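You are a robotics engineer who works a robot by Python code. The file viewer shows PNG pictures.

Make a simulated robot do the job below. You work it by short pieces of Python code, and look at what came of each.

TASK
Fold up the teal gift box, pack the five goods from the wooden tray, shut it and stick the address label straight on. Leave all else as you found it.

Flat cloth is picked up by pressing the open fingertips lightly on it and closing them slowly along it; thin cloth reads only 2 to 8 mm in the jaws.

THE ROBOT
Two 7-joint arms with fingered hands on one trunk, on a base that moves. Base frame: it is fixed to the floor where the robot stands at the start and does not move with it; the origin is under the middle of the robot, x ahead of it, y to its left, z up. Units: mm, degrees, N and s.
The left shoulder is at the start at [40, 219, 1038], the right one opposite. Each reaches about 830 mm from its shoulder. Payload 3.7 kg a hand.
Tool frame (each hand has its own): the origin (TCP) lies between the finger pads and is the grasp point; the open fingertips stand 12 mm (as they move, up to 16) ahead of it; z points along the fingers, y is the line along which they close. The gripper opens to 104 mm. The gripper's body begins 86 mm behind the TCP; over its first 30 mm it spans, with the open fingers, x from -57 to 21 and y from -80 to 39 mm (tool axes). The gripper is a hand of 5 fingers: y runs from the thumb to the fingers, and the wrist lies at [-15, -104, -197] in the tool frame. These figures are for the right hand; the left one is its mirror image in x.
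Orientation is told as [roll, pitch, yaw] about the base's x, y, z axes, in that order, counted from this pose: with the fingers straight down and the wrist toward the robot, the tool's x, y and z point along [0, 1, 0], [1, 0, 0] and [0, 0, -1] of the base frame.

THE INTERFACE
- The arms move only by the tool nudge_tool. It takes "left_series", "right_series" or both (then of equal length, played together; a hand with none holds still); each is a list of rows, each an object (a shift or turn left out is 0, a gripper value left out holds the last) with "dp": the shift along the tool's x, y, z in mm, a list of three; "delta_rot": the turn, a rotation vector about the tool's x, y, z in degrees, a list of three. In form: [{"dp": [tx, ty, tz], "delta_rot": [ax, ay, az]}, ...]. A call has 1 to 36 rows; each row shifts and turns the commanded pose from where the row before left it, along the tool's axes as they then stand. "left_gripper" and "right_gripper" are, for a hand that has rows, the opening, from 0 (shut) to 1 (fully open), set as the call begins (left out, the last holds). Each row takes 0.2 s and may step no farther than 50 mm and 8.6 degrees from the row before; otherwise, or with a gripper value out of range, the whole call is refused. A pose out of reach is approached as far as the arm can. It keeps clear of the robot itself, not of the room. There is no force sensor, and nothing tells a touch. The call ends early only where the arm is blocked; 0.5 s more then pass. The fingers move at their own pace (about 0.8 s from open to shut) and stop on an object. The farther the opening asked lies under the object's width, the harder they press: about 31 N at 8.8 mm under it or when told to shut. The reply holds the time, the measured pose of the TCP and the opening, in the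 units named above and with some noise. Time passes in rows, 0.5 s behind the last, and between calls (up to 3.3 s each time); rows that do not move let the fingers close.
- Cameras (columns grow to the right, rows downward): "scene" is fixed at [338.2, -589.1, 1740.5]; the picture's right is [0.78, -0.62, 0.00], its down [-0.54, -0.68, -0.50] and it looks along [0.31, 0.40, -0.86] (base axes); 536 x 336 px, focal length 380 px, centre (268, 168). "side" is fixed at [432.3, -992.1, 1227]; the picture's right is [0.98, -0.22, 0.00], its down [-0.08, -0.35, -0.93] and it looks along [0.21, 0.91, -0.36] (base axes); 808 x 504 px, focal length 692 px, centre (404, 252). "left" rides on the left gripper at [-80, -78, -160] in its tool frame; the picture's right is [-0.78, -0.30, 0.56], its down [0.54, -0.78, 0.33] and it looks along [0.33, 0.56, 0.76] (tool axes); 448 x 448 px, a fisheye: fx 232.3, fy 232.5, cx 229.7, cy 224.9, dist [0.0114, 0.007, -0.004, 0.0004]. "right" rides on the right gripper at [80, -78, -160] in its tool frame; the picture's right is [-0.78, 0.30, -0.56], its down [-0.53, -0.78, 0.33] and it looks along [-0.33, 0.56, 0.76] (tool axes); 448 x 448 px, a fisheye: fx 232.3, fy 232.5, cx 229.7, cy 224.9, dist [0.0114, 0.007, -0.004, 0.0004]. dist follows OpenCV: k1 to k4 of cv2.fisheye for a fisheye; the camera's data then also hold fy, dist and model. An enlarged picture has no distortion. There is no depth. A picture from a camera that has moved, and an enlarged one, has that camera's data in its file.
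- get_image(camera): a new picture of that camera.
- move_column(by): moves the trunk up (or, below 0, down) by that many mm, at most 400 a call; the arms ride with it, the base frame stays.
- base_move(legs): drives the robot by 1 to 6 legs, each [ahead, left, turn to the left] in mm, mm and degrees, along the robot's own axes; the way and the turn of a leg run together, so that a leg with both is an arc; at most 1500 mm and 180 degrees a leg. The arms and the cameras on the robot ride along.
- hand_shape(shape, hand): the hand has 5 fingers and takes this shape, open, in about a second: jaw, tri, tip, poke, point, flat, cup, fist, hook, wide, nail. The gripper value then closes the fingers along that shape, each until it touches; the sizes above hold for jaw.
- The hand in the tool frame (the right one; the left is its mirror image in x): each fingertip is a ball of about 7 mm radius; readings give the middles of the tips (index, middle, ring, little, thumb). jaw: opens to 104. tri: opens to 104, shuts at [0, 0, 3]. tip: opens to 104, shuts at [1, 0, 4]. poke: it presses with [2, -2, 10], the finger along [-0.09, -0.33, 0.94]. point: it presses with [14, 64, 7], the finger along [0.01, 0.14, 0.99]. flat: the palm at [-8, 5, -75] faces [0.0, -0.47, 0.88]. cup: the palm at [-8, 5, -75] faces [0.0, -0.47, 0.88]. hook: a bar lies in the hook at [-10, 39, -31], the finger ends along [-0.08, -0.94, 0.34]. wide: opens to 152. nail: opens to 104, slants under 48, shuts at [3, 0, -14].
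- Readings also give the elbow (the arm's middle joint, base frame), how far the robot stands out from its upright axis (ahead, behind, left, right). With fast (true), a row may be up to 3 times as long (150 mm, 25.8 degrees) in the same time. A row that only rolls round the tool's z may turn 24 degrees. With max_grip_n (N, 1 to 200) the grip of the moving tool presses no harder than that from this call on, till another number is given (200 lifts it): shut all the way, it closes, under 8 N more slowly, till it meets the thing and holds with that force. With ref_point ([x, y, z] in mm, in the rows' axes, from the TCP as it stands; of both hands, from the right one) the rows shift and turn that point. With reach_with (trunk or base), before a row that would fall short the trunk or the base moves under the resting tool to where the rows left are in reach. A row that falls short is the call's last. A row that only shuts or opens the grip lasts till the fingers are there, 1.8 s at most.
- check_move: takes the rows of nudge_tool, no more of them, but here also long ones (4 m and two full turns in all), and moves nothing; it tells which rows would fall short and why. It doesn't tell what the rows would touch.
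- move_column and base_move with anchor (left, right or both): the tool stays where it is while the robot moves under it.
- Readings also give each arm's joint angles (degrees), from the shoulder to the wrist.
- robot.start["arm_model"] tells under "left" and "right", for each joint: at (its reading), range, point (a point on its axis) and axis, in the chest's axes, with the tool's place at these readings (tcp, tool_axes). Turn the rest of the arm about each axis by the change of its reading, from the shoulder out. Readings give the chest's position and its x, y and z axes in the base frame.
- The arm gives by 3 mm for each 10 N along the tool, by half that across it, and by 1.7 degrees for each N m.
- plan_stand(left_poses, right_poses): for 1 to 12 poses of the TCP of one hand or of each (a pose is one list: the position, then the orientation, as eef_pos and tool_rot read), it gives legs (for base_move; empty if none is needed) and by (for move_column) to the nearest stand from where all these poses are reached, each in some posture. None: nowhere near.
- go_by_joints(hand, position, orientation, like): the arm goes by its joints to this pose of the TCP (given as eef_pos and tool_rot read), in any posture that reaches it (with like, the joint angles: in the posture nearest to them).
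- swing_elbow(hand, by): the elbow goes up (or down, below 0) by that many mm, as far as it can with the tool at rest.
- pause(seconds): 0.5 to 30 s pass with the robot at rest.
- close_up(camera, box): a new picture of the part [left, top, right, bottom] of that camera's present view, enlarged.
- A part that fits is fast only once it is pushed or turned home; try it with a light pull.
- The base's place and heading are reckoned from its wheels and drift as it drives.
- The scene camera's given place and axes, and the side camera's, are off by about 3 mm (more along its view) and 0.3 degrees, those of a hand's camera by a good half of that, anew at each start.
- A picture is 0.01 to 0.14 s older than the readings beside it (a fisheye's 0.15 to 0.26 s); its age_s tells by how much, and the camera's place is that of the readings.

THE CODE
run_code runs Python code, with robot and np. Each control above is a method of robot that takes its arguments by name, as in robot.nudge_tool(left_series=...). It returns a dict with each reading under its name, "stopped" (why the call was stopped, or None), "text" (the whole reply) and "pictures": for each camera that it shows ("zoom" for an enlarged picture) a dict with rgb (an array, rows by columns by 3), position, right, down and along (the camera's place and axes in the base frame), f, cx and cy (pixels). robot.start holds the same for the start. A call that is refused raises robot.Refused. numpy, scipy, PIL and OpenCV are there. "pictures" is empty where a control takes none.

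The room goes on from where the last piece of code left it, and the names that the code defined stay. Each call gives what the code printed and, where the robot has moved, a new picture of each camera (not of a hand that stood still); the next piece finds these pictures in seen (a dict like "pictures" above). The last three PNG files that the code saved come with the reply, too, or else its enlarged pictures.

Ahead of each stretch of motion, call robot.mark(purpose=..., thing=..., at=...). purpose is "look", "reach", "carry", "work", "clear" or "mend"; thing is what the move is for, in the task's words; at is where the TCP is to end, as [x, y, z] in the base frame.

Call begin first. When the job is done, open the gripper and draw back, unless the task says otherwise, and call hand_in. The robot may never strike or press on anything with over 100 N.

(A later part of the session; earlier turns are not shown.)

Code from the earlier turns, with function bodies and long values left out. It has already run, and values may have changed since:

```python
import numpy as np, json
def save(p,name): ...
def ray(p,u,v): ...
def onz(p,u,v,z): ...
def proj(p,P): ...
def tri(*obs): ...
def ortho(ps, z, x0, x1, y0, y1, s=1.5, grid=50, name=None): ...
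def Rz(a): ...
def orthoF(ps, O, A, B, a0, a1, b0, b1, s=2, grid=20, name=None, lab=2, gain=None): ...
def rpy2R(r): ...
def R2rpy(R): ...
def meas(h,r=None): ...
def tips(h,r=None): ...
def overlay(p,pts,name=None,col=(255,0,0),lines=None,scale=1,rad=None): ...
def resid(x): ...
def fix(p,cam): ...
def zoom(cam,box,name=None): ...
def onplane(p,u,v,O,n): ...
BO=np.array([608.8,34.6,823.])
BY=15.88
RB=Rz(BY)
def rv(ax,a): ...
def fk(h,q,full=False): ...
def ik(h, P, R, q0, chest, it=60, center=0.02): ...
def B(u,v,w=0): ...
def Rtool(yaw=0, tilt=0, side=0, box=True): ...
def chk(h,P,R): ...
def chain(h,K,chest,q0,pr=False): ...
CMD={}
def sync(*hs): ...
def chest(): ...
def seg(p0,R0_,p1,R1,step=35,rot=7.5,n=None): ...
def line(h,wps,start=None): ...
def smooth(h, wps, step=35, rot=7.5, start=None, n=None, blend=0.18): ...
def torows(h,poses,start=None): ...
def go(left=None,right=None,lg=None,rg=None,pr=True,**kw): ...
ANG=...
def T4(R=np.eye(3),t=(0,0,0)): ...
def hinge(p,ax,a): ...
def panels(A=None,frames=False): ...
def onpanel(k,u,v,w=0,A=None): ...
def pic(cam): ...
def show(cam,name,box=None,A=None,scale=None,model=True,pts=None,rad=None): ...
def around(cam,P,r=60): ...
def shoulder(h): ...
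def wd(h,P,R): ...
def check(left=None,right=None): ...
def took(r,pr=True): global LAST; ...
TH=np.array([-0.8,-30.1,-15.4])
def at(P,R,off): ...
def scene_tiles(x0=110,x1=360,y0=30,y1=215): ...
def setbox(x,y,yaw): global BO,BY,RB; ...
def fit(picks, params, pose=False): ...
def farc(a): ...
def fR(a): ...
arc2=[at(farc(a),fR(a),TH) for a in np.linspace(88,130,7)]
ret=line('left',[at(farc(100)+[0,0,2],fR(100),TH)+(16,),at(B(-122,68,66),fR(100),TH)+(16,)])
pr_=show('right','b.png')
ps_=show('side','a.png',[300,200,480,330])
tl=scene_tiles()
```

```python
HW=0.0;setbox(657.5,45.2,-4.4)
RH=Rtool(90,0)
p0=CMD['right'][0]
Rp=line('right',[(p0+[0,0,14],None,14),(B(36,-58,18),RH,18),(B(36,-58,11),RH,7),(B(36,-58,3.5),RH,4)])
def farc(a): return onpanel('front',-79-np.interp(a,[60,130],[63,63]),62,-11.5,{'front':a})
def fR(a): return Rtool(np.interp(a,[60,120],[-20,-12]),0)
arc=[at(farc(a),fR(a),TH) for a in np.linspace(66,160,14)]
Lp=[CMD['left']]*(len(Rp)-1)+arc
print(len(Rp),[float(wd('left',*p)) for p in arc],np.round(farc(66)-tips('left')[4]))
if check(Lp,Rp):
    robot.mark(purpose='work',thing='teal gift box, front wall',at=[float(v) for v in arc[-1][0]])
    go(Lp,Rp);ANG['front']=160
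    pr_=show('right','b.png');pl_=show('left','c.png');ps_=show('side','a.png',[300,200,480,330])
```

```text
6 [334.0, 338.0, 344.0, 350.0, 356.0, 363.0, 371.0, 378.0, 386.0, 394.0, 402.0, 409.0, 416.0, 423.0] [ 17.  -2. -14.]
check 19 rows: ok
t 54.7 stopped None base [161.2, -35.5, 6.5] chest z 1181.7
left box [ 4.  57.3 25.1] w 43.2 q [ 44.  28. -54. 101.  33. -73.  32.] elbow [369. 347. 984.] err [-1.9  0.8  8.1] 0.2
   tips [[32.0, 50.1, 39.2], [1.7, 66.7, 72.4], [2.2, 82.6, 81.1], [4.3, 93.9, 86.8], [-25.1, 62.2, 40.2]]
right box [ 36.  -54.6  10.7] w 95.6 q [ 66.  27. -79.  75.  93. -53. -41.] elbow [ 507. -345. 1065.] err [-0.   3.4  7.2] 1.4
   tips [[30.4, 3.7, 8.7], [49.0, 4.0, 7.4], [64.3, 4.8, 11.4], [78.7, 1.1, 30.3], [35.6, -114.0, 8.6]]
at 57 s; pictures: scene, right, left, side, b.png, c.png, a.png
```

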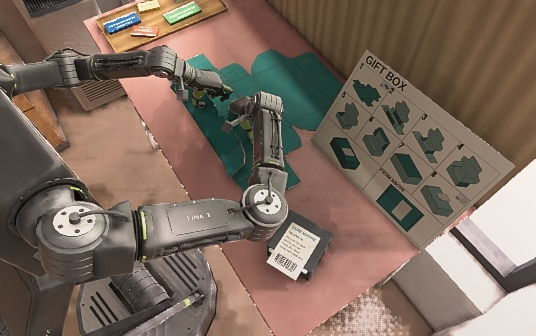

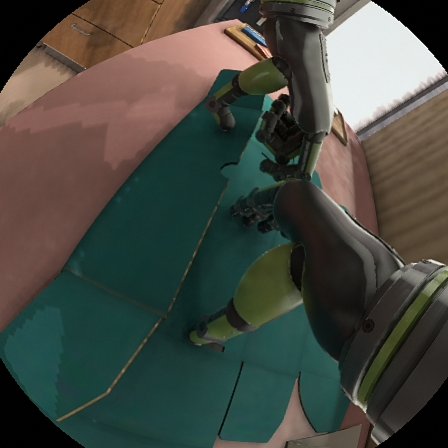

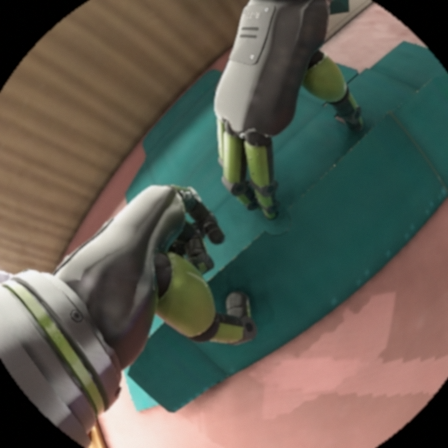

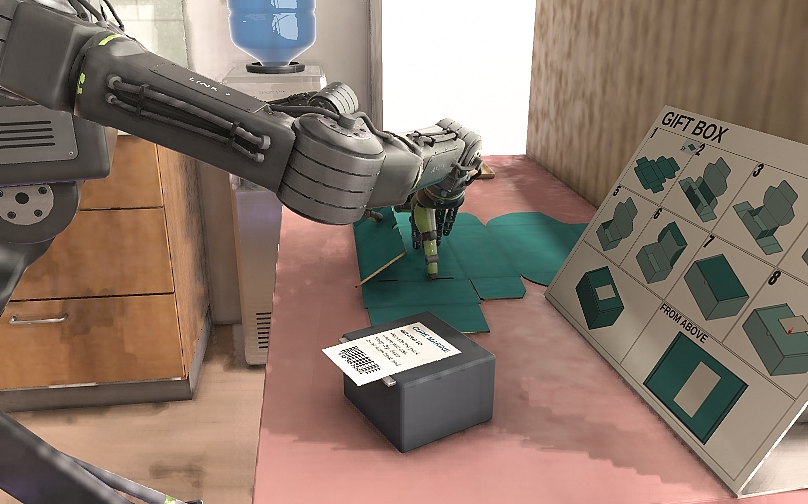

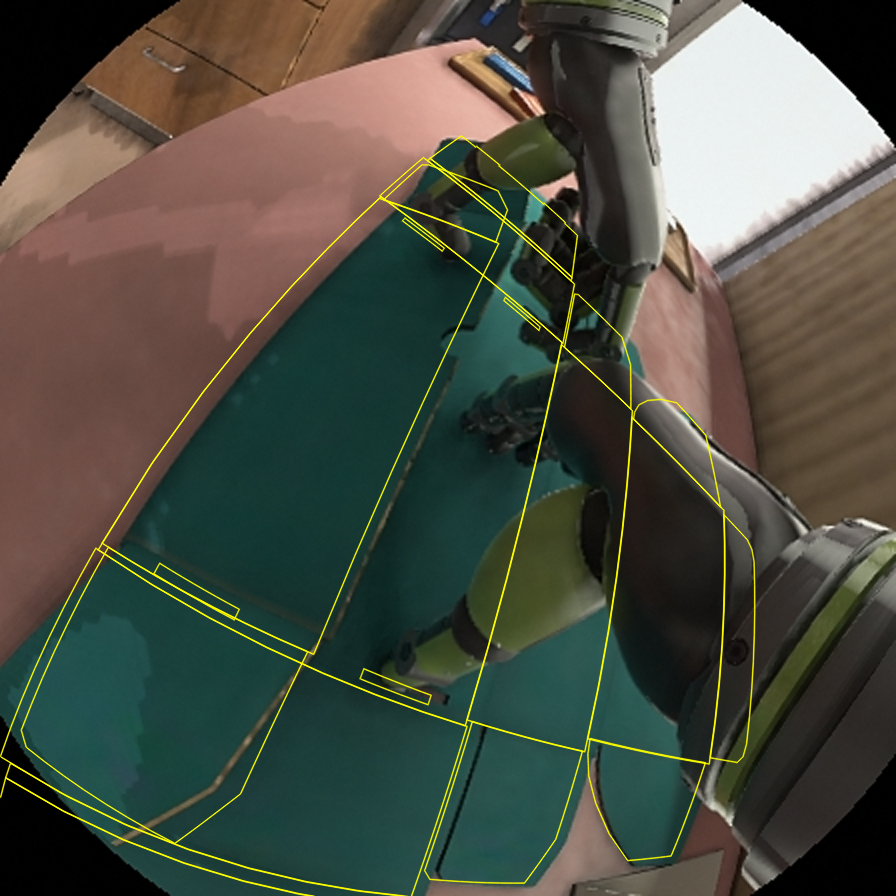

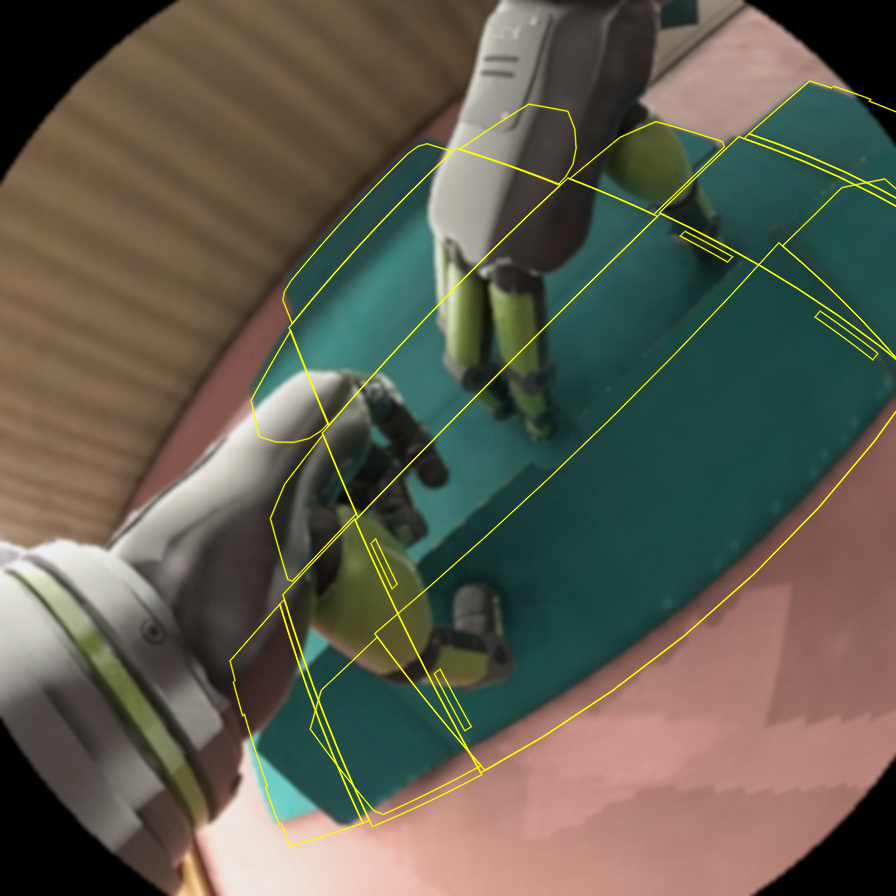

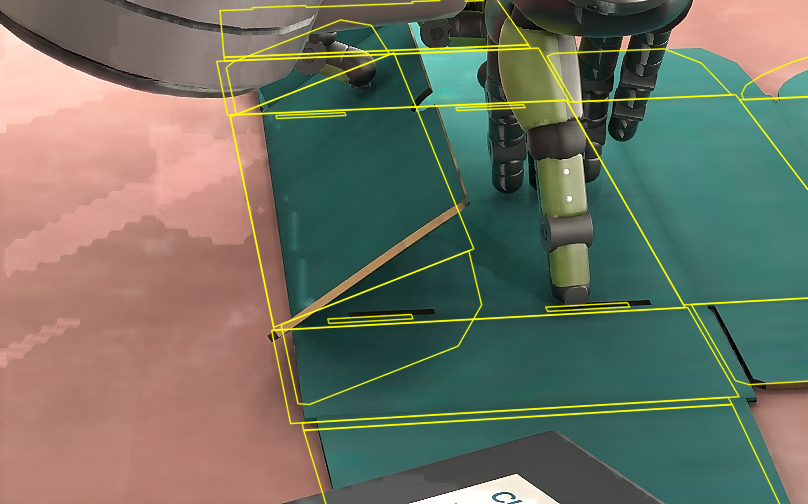

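```python
a=zoom('side',[345,235,445,305],'a.png')
b=zoom('scene',[195,120,290,200],'b.png')
c=zoom('right',[0,230,230,448],'c.png')
```

```text
at 61 s; pictures: a.png, b.png, c.png
```

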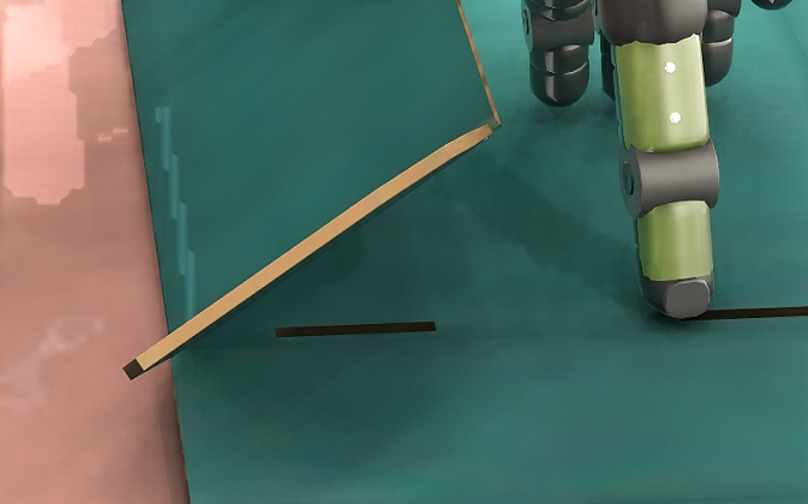

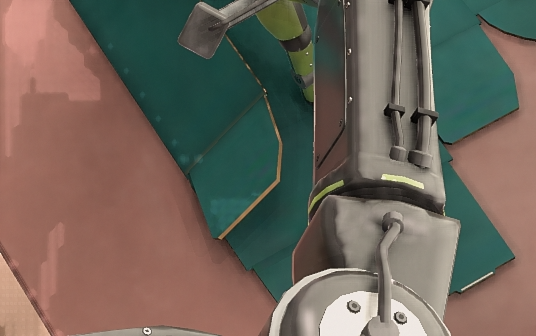

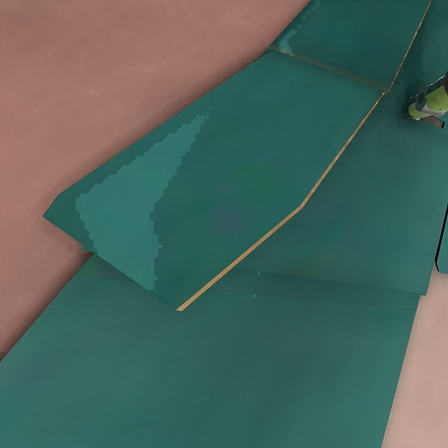

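```python
ANG['front']=146;ANG['efR']=-20;setbox(666,46,-5)
fit([(a,(356,328),'bottom',(-42,-119.3,0)),(a,(497,124),'front',(-160,-122.3,-1.5)),(a,(125,368),'efR',(-84,-196,-3)),(b,(219,238),'efR',(-142,-197,-3)) ,(b,(279,178),'efR',(-155,-172,-1.5)),(b,(264,92),'front',(-160,-122.3,-1.5)),
(b,(514,258),'inR',(73,-292,0)),(b,(519,107),'ebR',(142,-197,0)),(b,(478,18),'lid',(161,-115,0)),(ps_,(755,402),'sideR',(80,-206.5,0)),(ps_,(771,96),'lid',(161,115,0)),(c,(179,310),'efR',(-142,-197,-1.5)),(c,(43,216),'efR',(-86,-197,-3)),(c,(426,295),'sideR',(80,-206.5,0))],['front','efR'],True)
show('right','b.png');show('left','c.png');show('scene','a.png',[130,40,360,200])
```

```text
{'front': np.float64(137.4), 'efR': np.float64(-20.2)} [667.3  41.2 823. ] -5.85 res [ 4.2 12.6  6.  41.9 17.7  6.5  4.   4.4  2.7  0.2  3.2 11.3  6.8  4.9]
at 64 s; pictures: b.png, c.png, a.png
```

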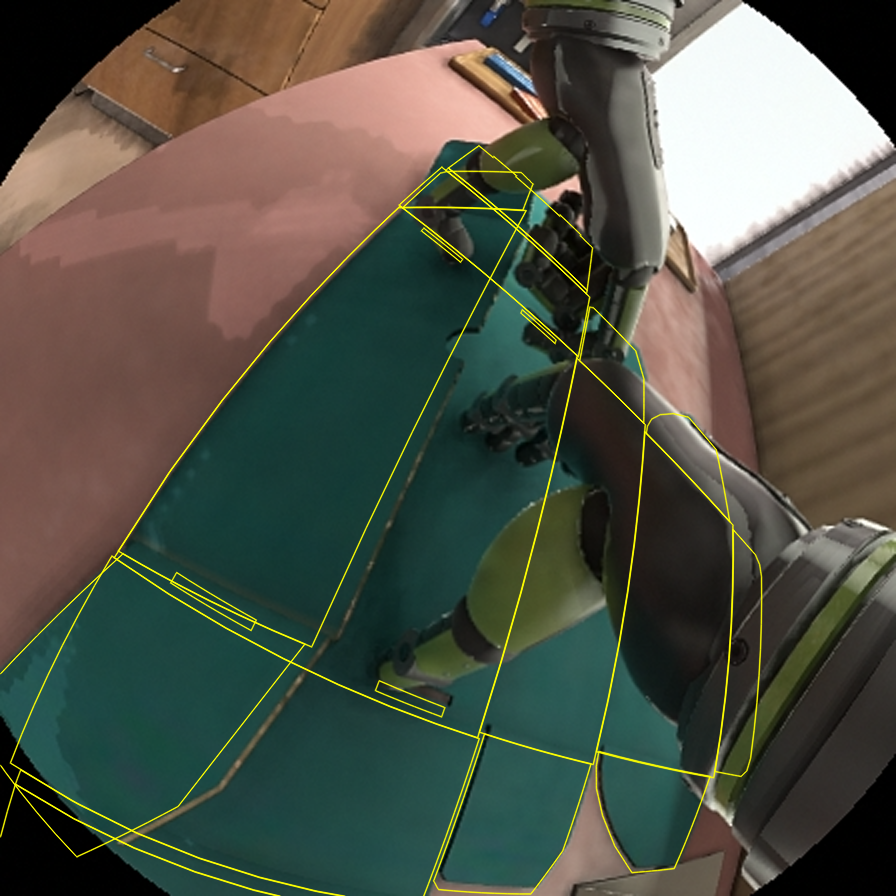

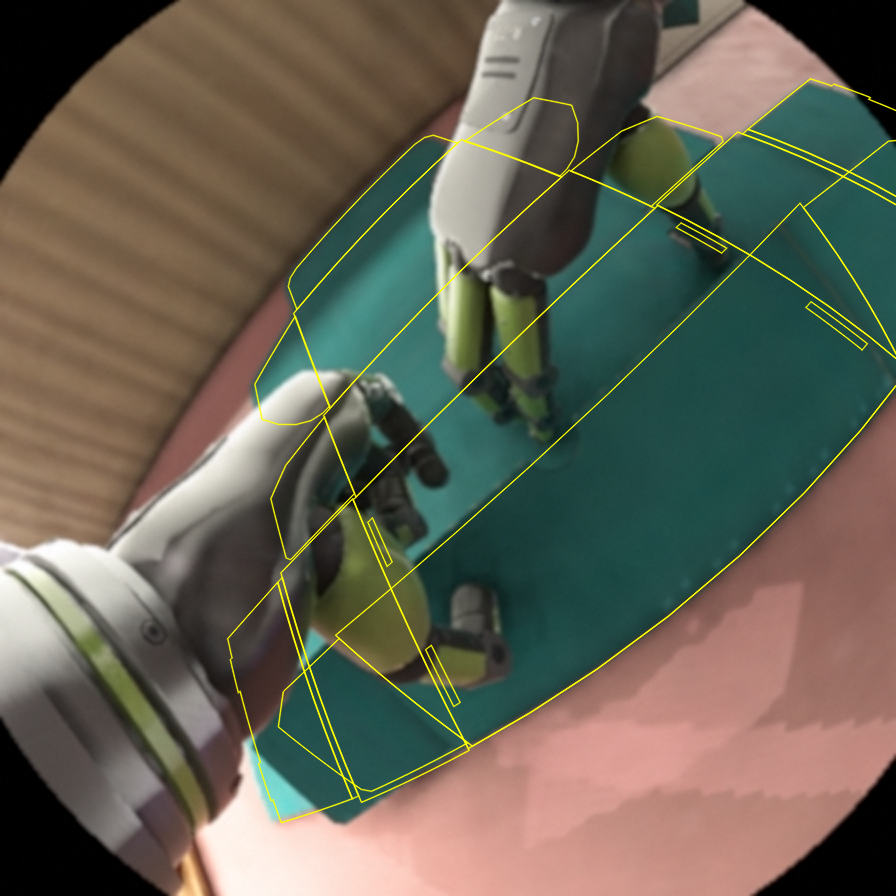

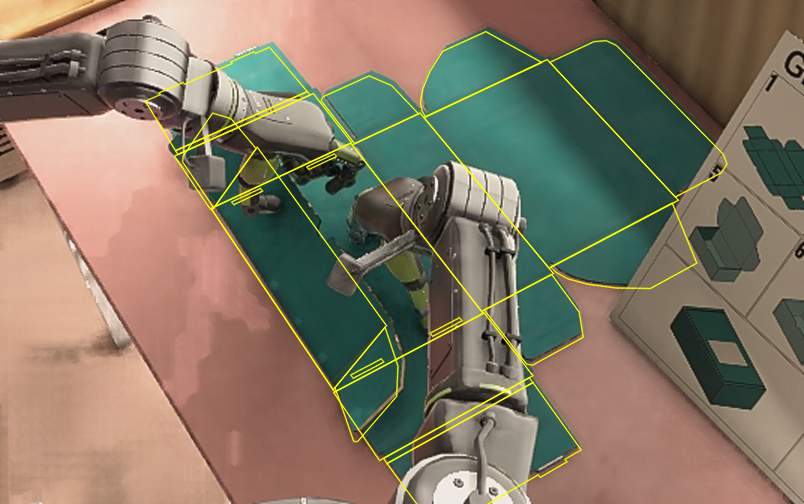

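```python
ANG['front']=146;ANG['efR']=-20;setbox(666,46,-5)
fit([(a,(356,328),'bottom',(-42,-119.3,0)),(a,(497,124),'front',(-160,-122.3,-1.5)),(a,(125,368),'efR',(-84,-196,-3)),(b,(219,238),'efR',(-84,-196,-3)) ,(b,(279,178),'efR',(-142,-197,-1.5)),(b,(264,92),'front',(-160,-122.3,-1.5)),
(b,(514,258),'inR',(73,-292,0)),(b,(519,107),'ebR',(142,-197,0)),(b,(478,18),'lid',(161,-115,0)),(ps_,(755,402),'sideR',(80,-206.5,0)),(ps_,(771,96),'lid',(161,115,0)),(c,(179,310),'efR',(-142,-197,-1.5)),(c,(43,216),'efR',(-86,-197,-3)),(c,(426,295),'sideR',(80,-206.5,0))],['front','efR'],True)
ANG['efL']=-20
show('right','b.png');show('left','c.png');show('scene','a.png',[130,40,360,200])
```

```text
{'front': np.float64(145.7), 'efR': np.float64(-20.7)} [670.6  45.9 823. ] -6.09 res [1.6 1.6 1.5 2.5 1.8 1.4 0.8 0.6 3.2 2.5 3.1 1.8 1.5 0.8]
at 68 s; pictures: b.png, c.png, a.png
```

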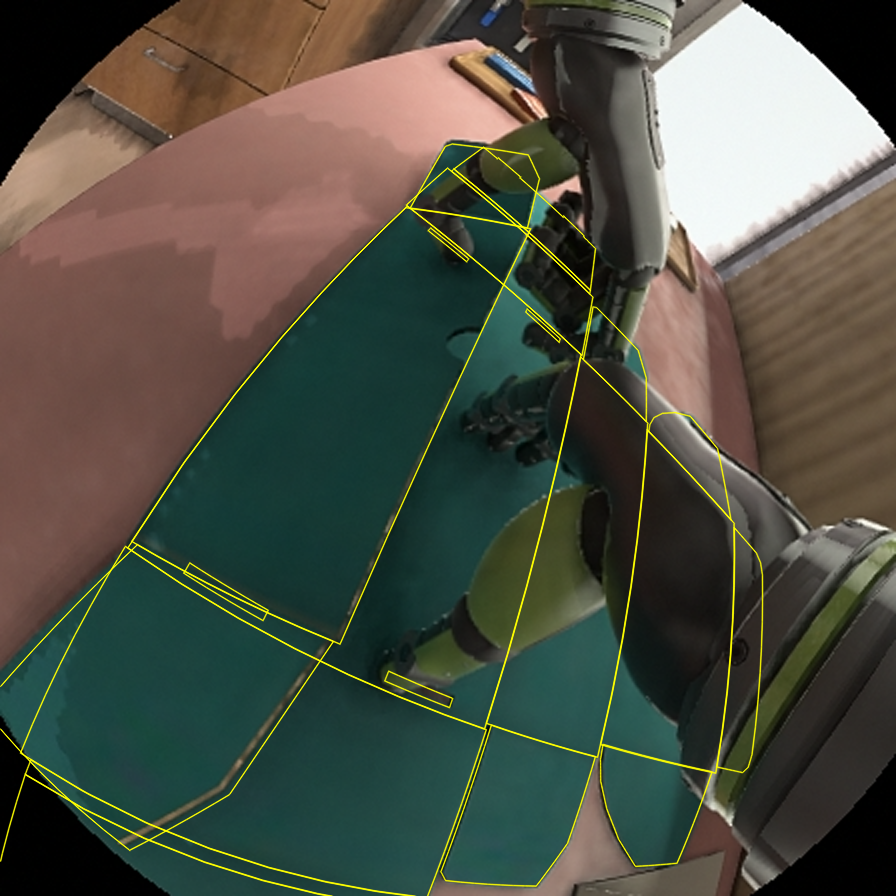

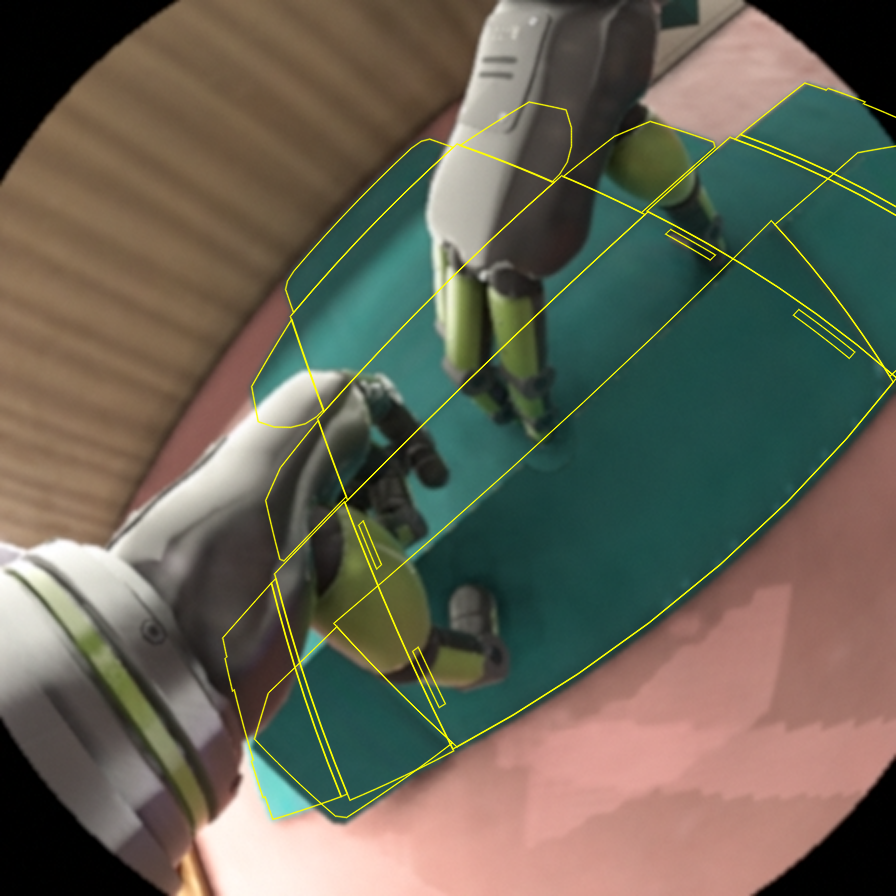

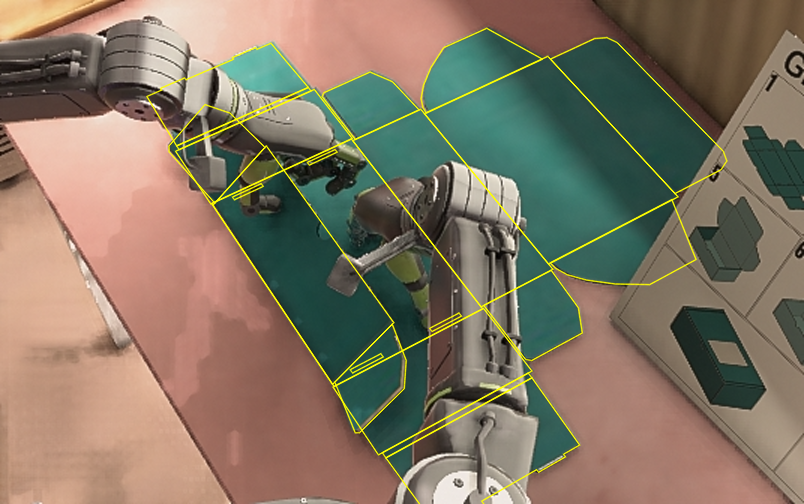

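```python
def farc(a,r=62): return onpanel('front',-79-r,62,-12.5,{'front':a})
RQ=Rtool(-6,0)
ret=[at(farc(a,r),RQ,TH) for a,r in [(140,56),(128,58),(114,60),(100,62),(86,62)]]+[at(B(-108,62,61),RQ,TH),at(B(-119,62,61),RQ,TH)]
robot.mark(purpose='clear',thing='teal gift box, front wall',at=[float(v) for v in ret[-1][0]])
go(ret);ANG.update(front=81,efL=0,efR=0)
pr_=show('right','b.png');pl_=show('left','c.png');ps_=show('side','a.png',[300,200,480,330])
```

```text
t 70.2 stopped None base [161.3, -35.5, 6.5] chest z 1180.9
left box [-89.3  61.2  45.2] w 43.2 q [ 38.  36. -52. 122.  29. -82.  44.] elbow [330. 382. 980.] err [-0.4  1.5 -0.4] 0.4
   tips [[-60.9, 57.1, 59.6], [-93.0, 70.4, 92.5], [-94.3, 86.3, 101.1], [-93.5, 97.8, 106.8], [-118.7, 62.3, 59.1]]
right box [ 26.5 -55.3  11. ] w 94.0 q [ 66.  27. -79.  75.  93. -53. -42.] elbow [ 503. -344. 1063.] err [1.8 3.7 7.5] 1.2
   tips [[18.8, 2.8, 9.0], [36.4, 4.7, 8.8], [52.6, 5.1, 11.6], [67.2, 1.9, 30.5], [28.0, -114.2, 9.3]]
at 72 s; pictures: scene, right, left, side, b.png, c.png, a.png
```

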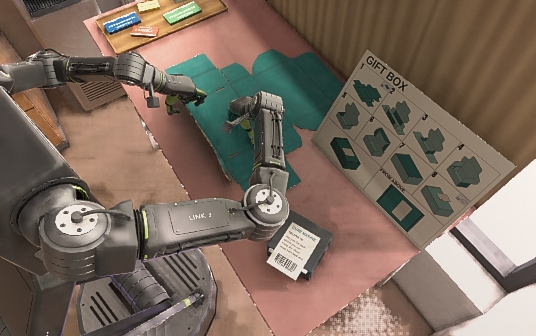

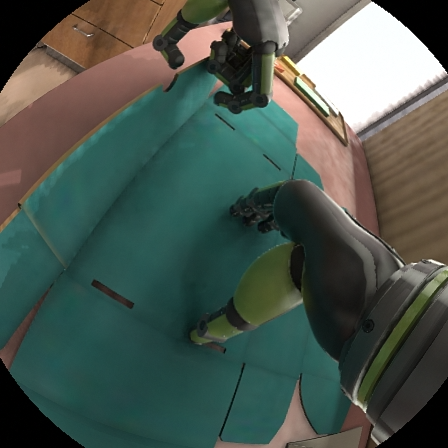

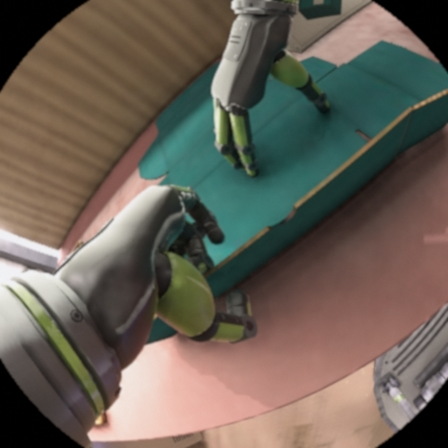

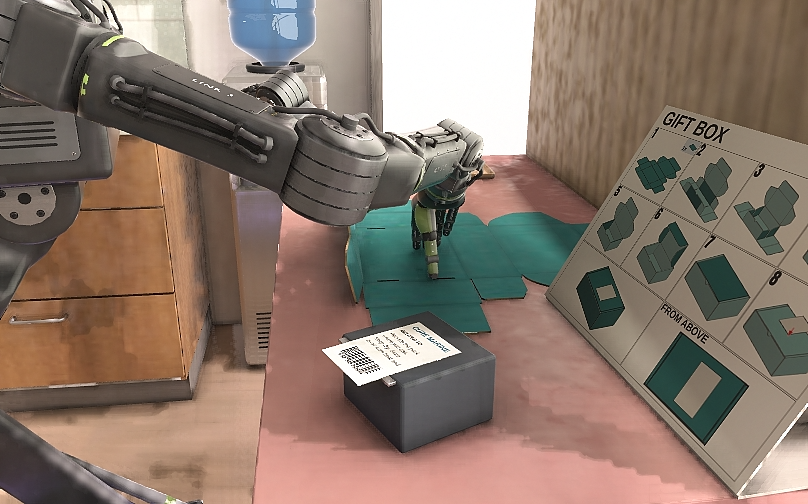

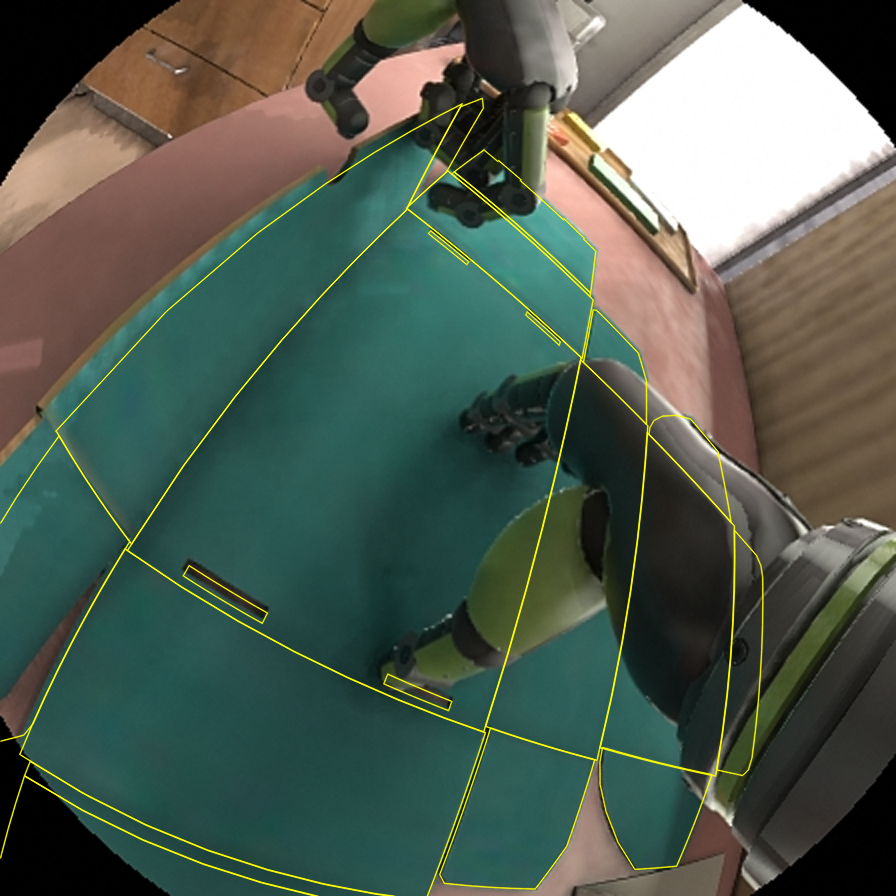

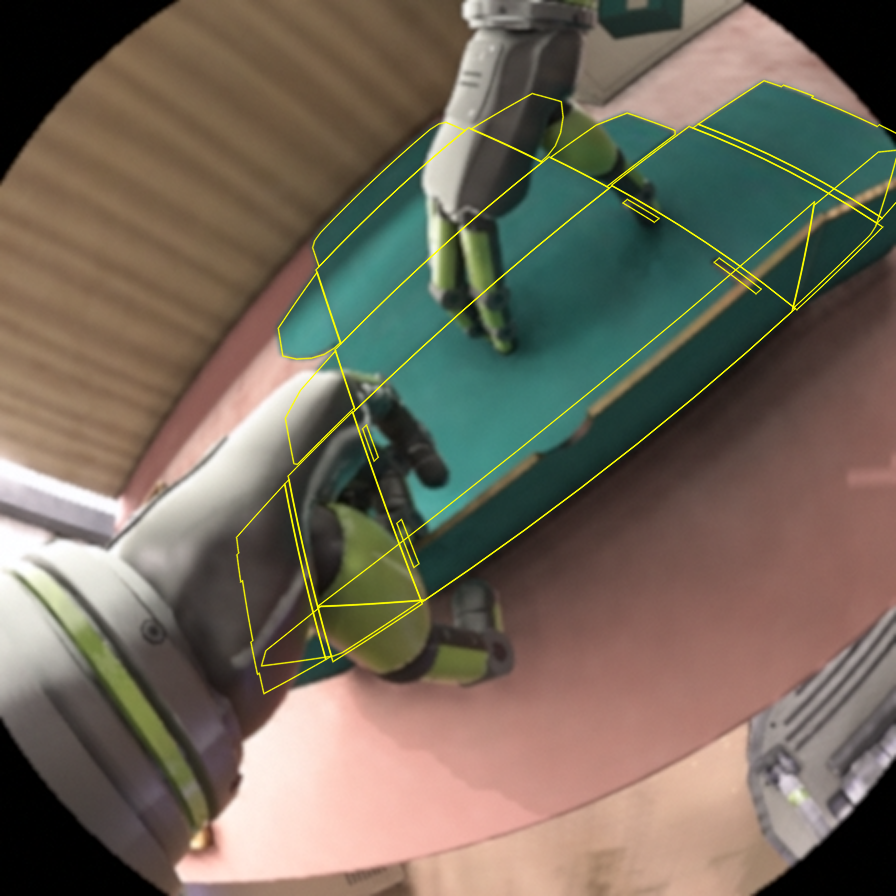

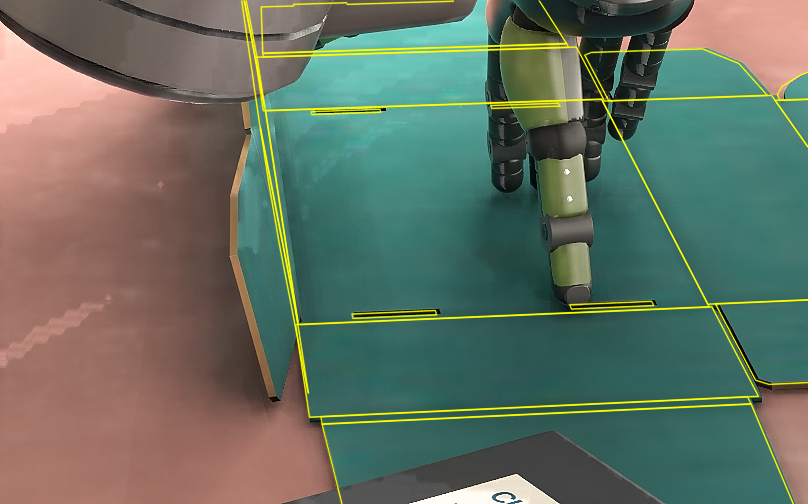

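```python
ANG.update(front=76,efL=-11,efR=-11)
for HW in (0,-1.5,-3):
  fit([(ps_,(396,314),'bottom',(-42,-119.3,0)),(ps_,(613,304),'bottom',(42,-119.3,0)),(ps_,(349,110),'bottom',(-42,119.3,0)),(ps_,(760,397),'sideR',(80,-206.5,0)),(ps_,(251,129),'front',(-160,-122.3,0)),
 (ps_,(239,256),'efR',(-142,-197,0)),(ps_,(238,196),'efR',(-155,-172,0)),(ps_,(279,398),'efR',(-84,-196,0)),(pr_,(44/2,411/2),'front',(-160,-122.3,0)),(pr_,(227/2,589/2),'bottom',(-42,-119.3,0)),(pl_,(820/2,215/2),'front',(-160,-122.3,0)),(pl_,(588/2,410/2),'front',(-160,-11,0))],['front','efR'],True)
```

```text
{'front': np.float64(76.9), 'efR': np.float64(-8.4)} [672.1  46.9 823. ] -6.2 res [0.6 0.3 0.2 0.9 2.2 1.9 2.6 0.6 0.6 1.8 1.5 0.6]
{'front': np.float64(76.5), 'efR': np.float64(-8.7)} [672.  47. 823.] -6.35 res [0.7 0.3 0.1 1.  1.2 0.7 1.4 0.8 1.5 1.3 0.5 0.3]
{'front': np.float64(76.1), 'efR': np.float64(-8.9)} [671.9  47.1 823. ] -6.5 res [1.  0.6 0.2 1.5 1.  0.7 0.5 2.  2.4 0.8 0.6 0.1]
at 72 s; pictures: none, as the robot has not moved
```

```python
HW=-1.5;setbox(672,47,-6.35);ANG.update(front=76.5,efL=-8.7,efR=-8.7)
def rigid(pose,piv,ang,shift=(0,0,0)):
    R=Rz(ang);piv=np.array([piv[0],piv[1],0]);return (R@(pose[0]-piv)+piv+np.array(shift),R@pose[1])
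PL0=(B(-95,60,46),Rtool(-3,0));PR0=(CMD['right'][0]+[0,0,6],CMD['right'][1])
piv=(661.7,-118.8)
angs=28.35*(1-np.cos(np.linspace(0,np.pi,11)[1:]))/2
Lp=[PL0]*4+[rigid(PL0,piv,t) for t in angs];Rp=[PR0]*4+[rigid(PR0,piv,t) for t in angs]
if check(Lp,Rp):
    robot.mark(purpose='carry',thing='teal gift box',at=[float(v) for v in Lp[-1][0]])
    go(Lp,Rp,lg=0.075)
    q=rigid((BO,RB),piv,28.35);setbox(q[0][0],q[0][1],BY+28.35)
    pr_=show('right','b.png');pl_=show('left','c.png');sc=show('scene','a.png',[100,30,330,215])
```

```text
check 14 rows: ok
t 75.2 stopped None base [161.3, -35.5, 6.5] chest z 1183.0
left box [-189.3  -16.    44.3] w 6.9 q [  62.   22.  -94.  134.   27. -115.  113.] elbow [ 433.  319. 1038.] err [ 0.6  0.  -1.7] 0.3
   tips [[-182.4, -17.7, 57.9], [-195.5, -10.9, 93.1], [-206.2, 3.7, 100.8], [-211.2, 13.2, 108.5], [-202.5, -25.6, 59.4]]
right box [-28.9 -65.2  11.4] w 100.8 q [ 65.  25. -77.  75. 102. -68. -67.] elbow [ 506. -333. 1063.] err [-0.5  0.2  1.9] 0.3
   tips [[-63.3, -17.9, 8.4], [-48.7, -7.8, 8.1], [-34.7, 0.4, 10.8], [-20.4, 4.9, 29.6], [1.1, -117.6, 9.4]]
at 75 s; pictures: scene, right, left, side, b.png, c.png, a.png
```

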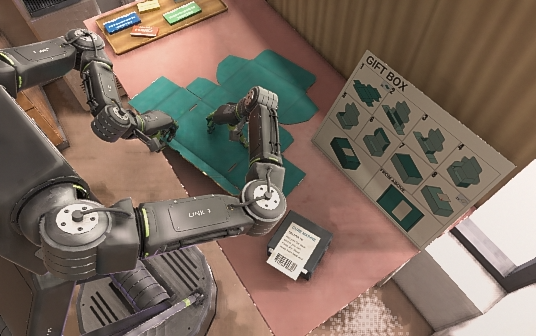

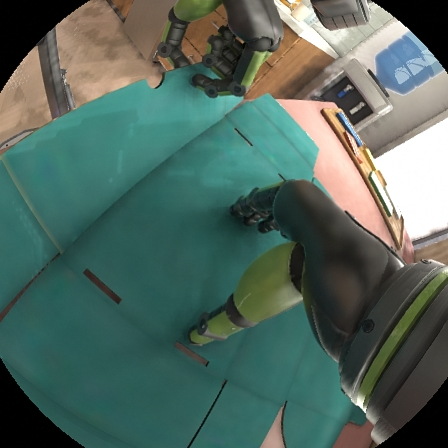

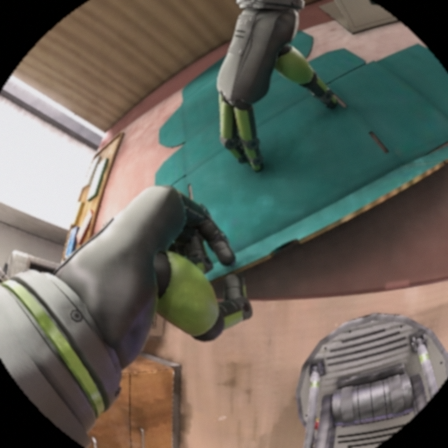

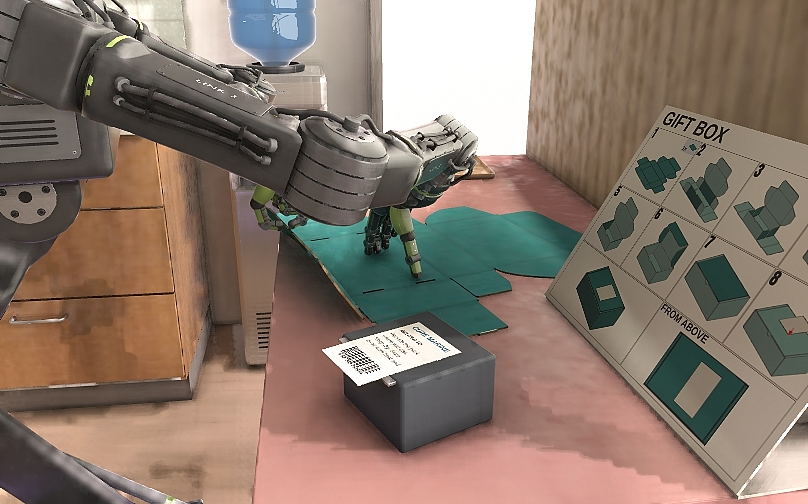

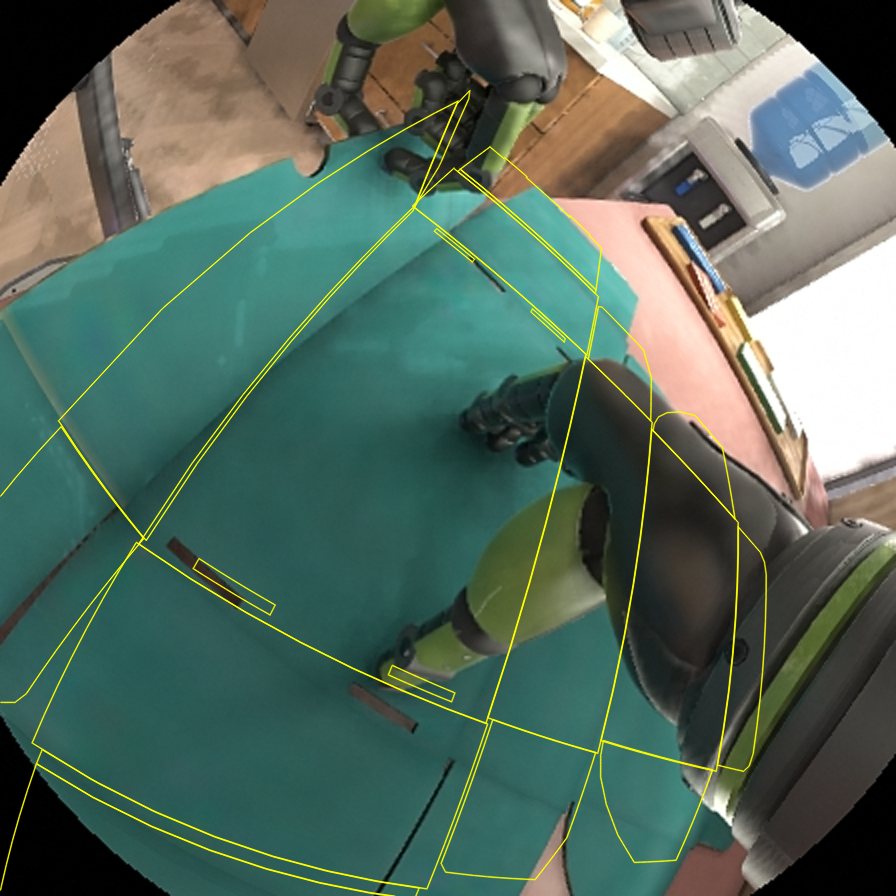

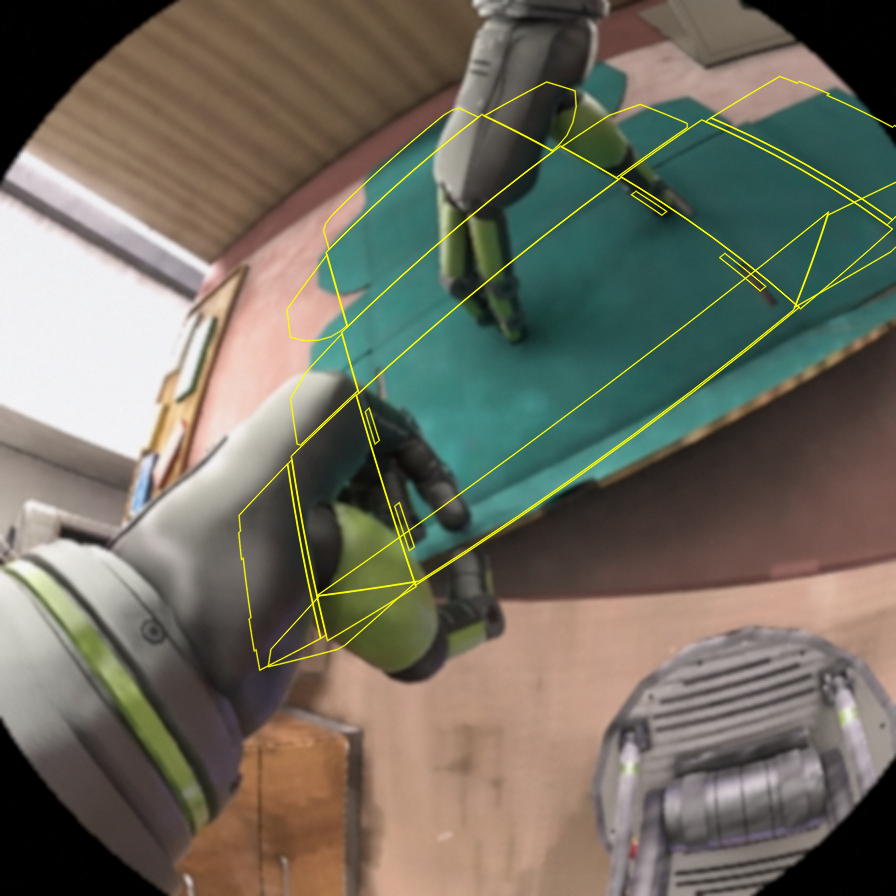

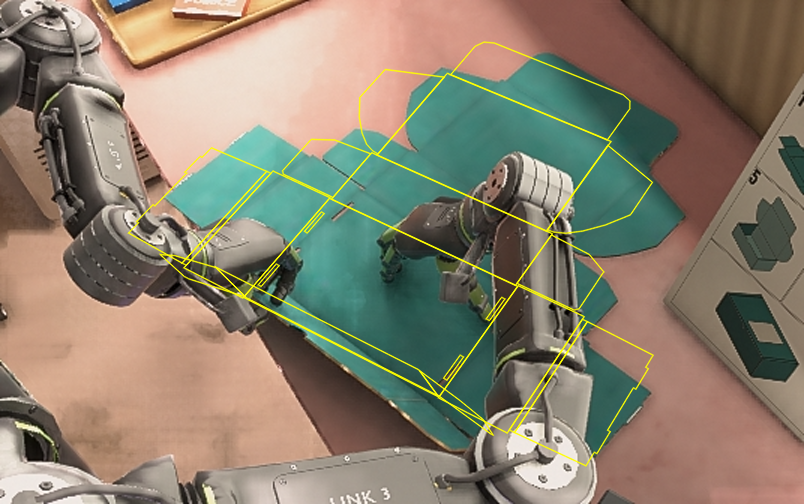

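```python
k=1.5
ANG['front']=55;setbox(610,25,13)
fit([(sc,(260/k,124/k),'inL',(73,292,0)),(sc,(343/k,211/k),'bottom',(42,119.3,0)),(sc,(651/k,389/k),'inR',(73,-292,0)),(sc,(685/k,215/k),'dustR',(282,-186,0)),(sc,(442/k,68/k),'dustL',(282,186,0)),
(pr_,(205/2,572/2),'bottom',(-42,-119.3,0)),(pr_,(384/2,708/2),'bottom',(42,-119.3,0)),(pr_,(489/2,276/2),'bottom',(-42,119.3,0)),(pr_,(3/2,310/2),'front',(-160,-122.3,0)),(pr_,(293/2,158/2),'front',(-160,-11,0)),(pl_,(598/2,482/2),'front',(-160,-11,0))],['front'],True)
pr_=show('right','b.png');sc=show('scene','a.png',[100,30,330,215])
print(((tips('left')-BO)@RB).round(1),((tips('right')-BO)@RB).round(1))
```

```text
{'front': np.float64(53.6)} [604.6  26.8 823. ] 12.21 res [1.2 0.7 3.2 0.8 0.8 1.6 0.9 1.1 1.3 1.7 0.3]
[[-108.4   46.8   57.9]
 [-118.7   57.5   93.1]
 [-124.2   74.6  100.8]
 [-125.9   85.3  108.5]
 [-130.    45.8   59.4]] [[   4.4    8.7    8.4]
 [  21.5   13.7    8.1]
 [  37.4   16.9   10.8]
 [  52.4   16.6   29.6]
 [  33.8 -106.3    9.4]]
at 75 s; pictures: b.png, a.png
```

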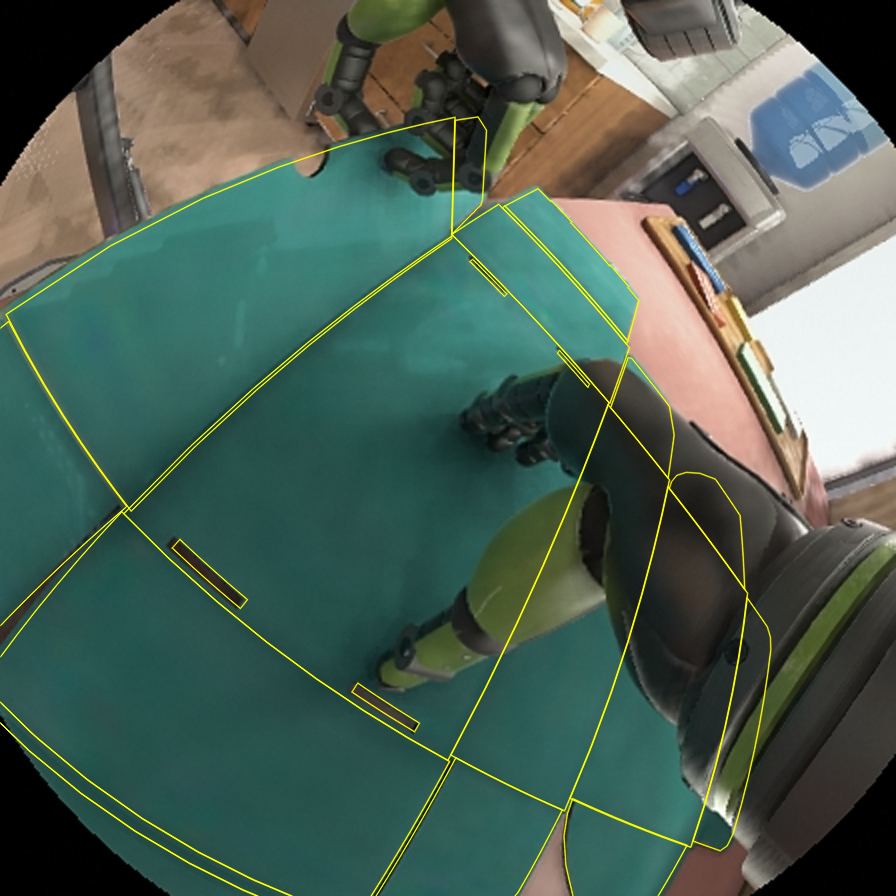

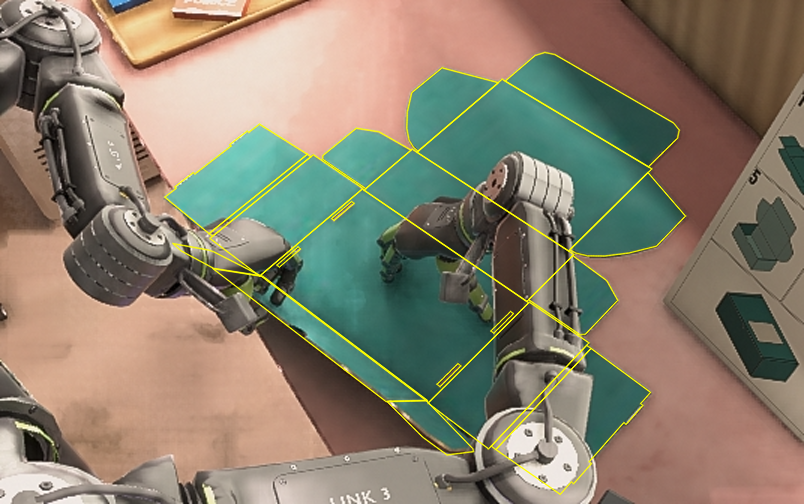

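```python
pR0,RR0=CMD['right'];pL0,RL0=CMD['left']
Rp1=line('right',[(pR0+[0,0,8],None,4),(pR0+[0,0,30],None,11)])
RFL=Rtool(-90,33)
Lp=smooth('left',[(pL0+[0,5,55],Rtool(0,0)),(B(-50,190,150),Rtool(-45,15)),(B(70,330,130),RFL)])
Rp=smooth('right',[(B(0,-55,110),Rtool(80,0)),(B(-70,-20,175),Rtool(10,5))],start=Rp1[-1],n=len(Lp))
print(len(Lp))
if check([CMD['left']]*len(Rp1)+Lp,Rp1+Rp):
    robot.mark(purpose='clear',thing='teal gift box',at=[float(v) for v in Rp1[-1][0]])
    go(right=Rp1)
    pr_=show('right','b.png');sc=show('scene','a.png',[100,30,330,215])
```

```text
15
check 19 rows: left hand would fall short: row 7, 8, 9, 10, 11, 12, 13, 14, 15, 16, 17, 18, 19 (row 7: joint 4 at its end (1 is at the shoulder); short by 5.0 mm and 2.0 degrees; another posture of the arm reaches the last pose; with reach_with the robot looks for a place from which the rows are in reach)
left fingertips at the last pose, as now bent (base frame): [[599.0, 366.0, 967.0], [605.0, 396.0, 991.0], [620.0, 406.0, 996.0], [630.0, 413.0, 1001.0], [596.0, 385.0, 956.0]]
right fingertips at the last pose, as now bent (base frame): [[592.0, 20.0, 1000.0], [599.0, 5.0, 999.0], [606.0, -11.0, 1003.0], [607.0, -27.0, 1021.0], [485.0, -30.0, 991.0]]
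at 75 s; pictures: scene, side
```

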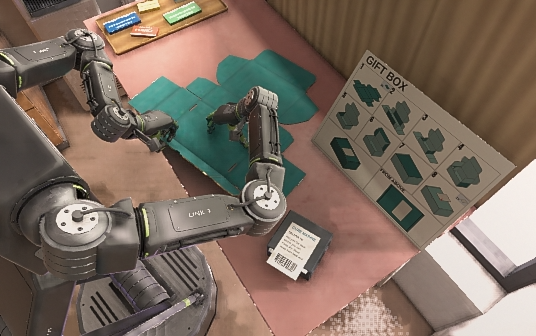

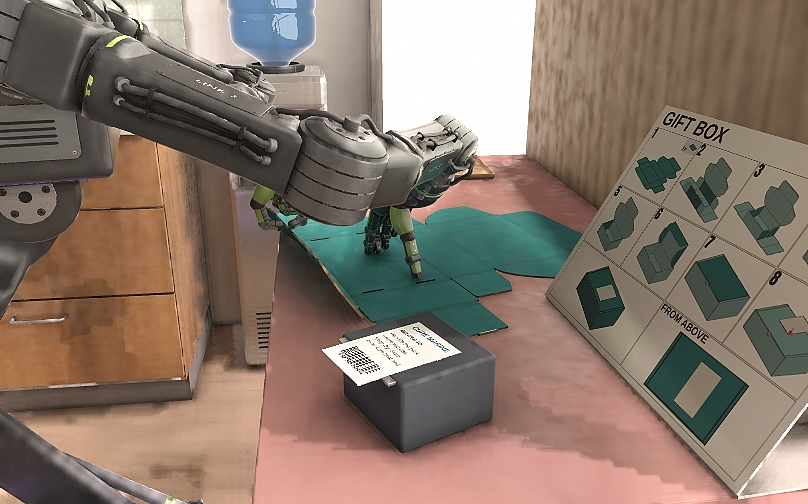

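```python
robot.mark(purpose='clear',thing='teal gift box',at=[float(v) for v in Rp1[-1][0]])
go(right=Rp1)
ANG['front']=72
pr_=show('right','b.png');sc=show('scene','a.png',[100,30,330,215],model=False)
```

```text
t 76.8 stopped None base [161.3, -35.6, 6.5] chest z 1183.0
left box [-114.4   50.5   44.3] w 6.9 q [  62.   22.  -94.  134.   27. -115.  113.] elbow [ 433.  319. 1038.] err [ 0.6 -0.3 -1.7] 0.3
   tips [[-108.4, 46.7, 57.9], [-118.7, 57.4, 93.1], [-124.7, 74.5, 100.3], [-126.3, 86.5, 107.1], [-130.0, 45.7, 59.4]]
right box [ 21.2 -47.2  39.6] w 100.8 q [ 67.  26. -76.  78. 102. -70. -64.] elbow [ 512. -335. 1075.] err [-1.3  0.2  0.1] 0.2
   tips [[3.6, 8.6, 36.4], [20.7, 13.5, 36.1], [36.5, 16.8, 38.8], [51.5, 16.6, 57.6], [32.9, -106.5, 37.8]]
at 77 s; pictures: scene, right, side, b.png, a.png
```

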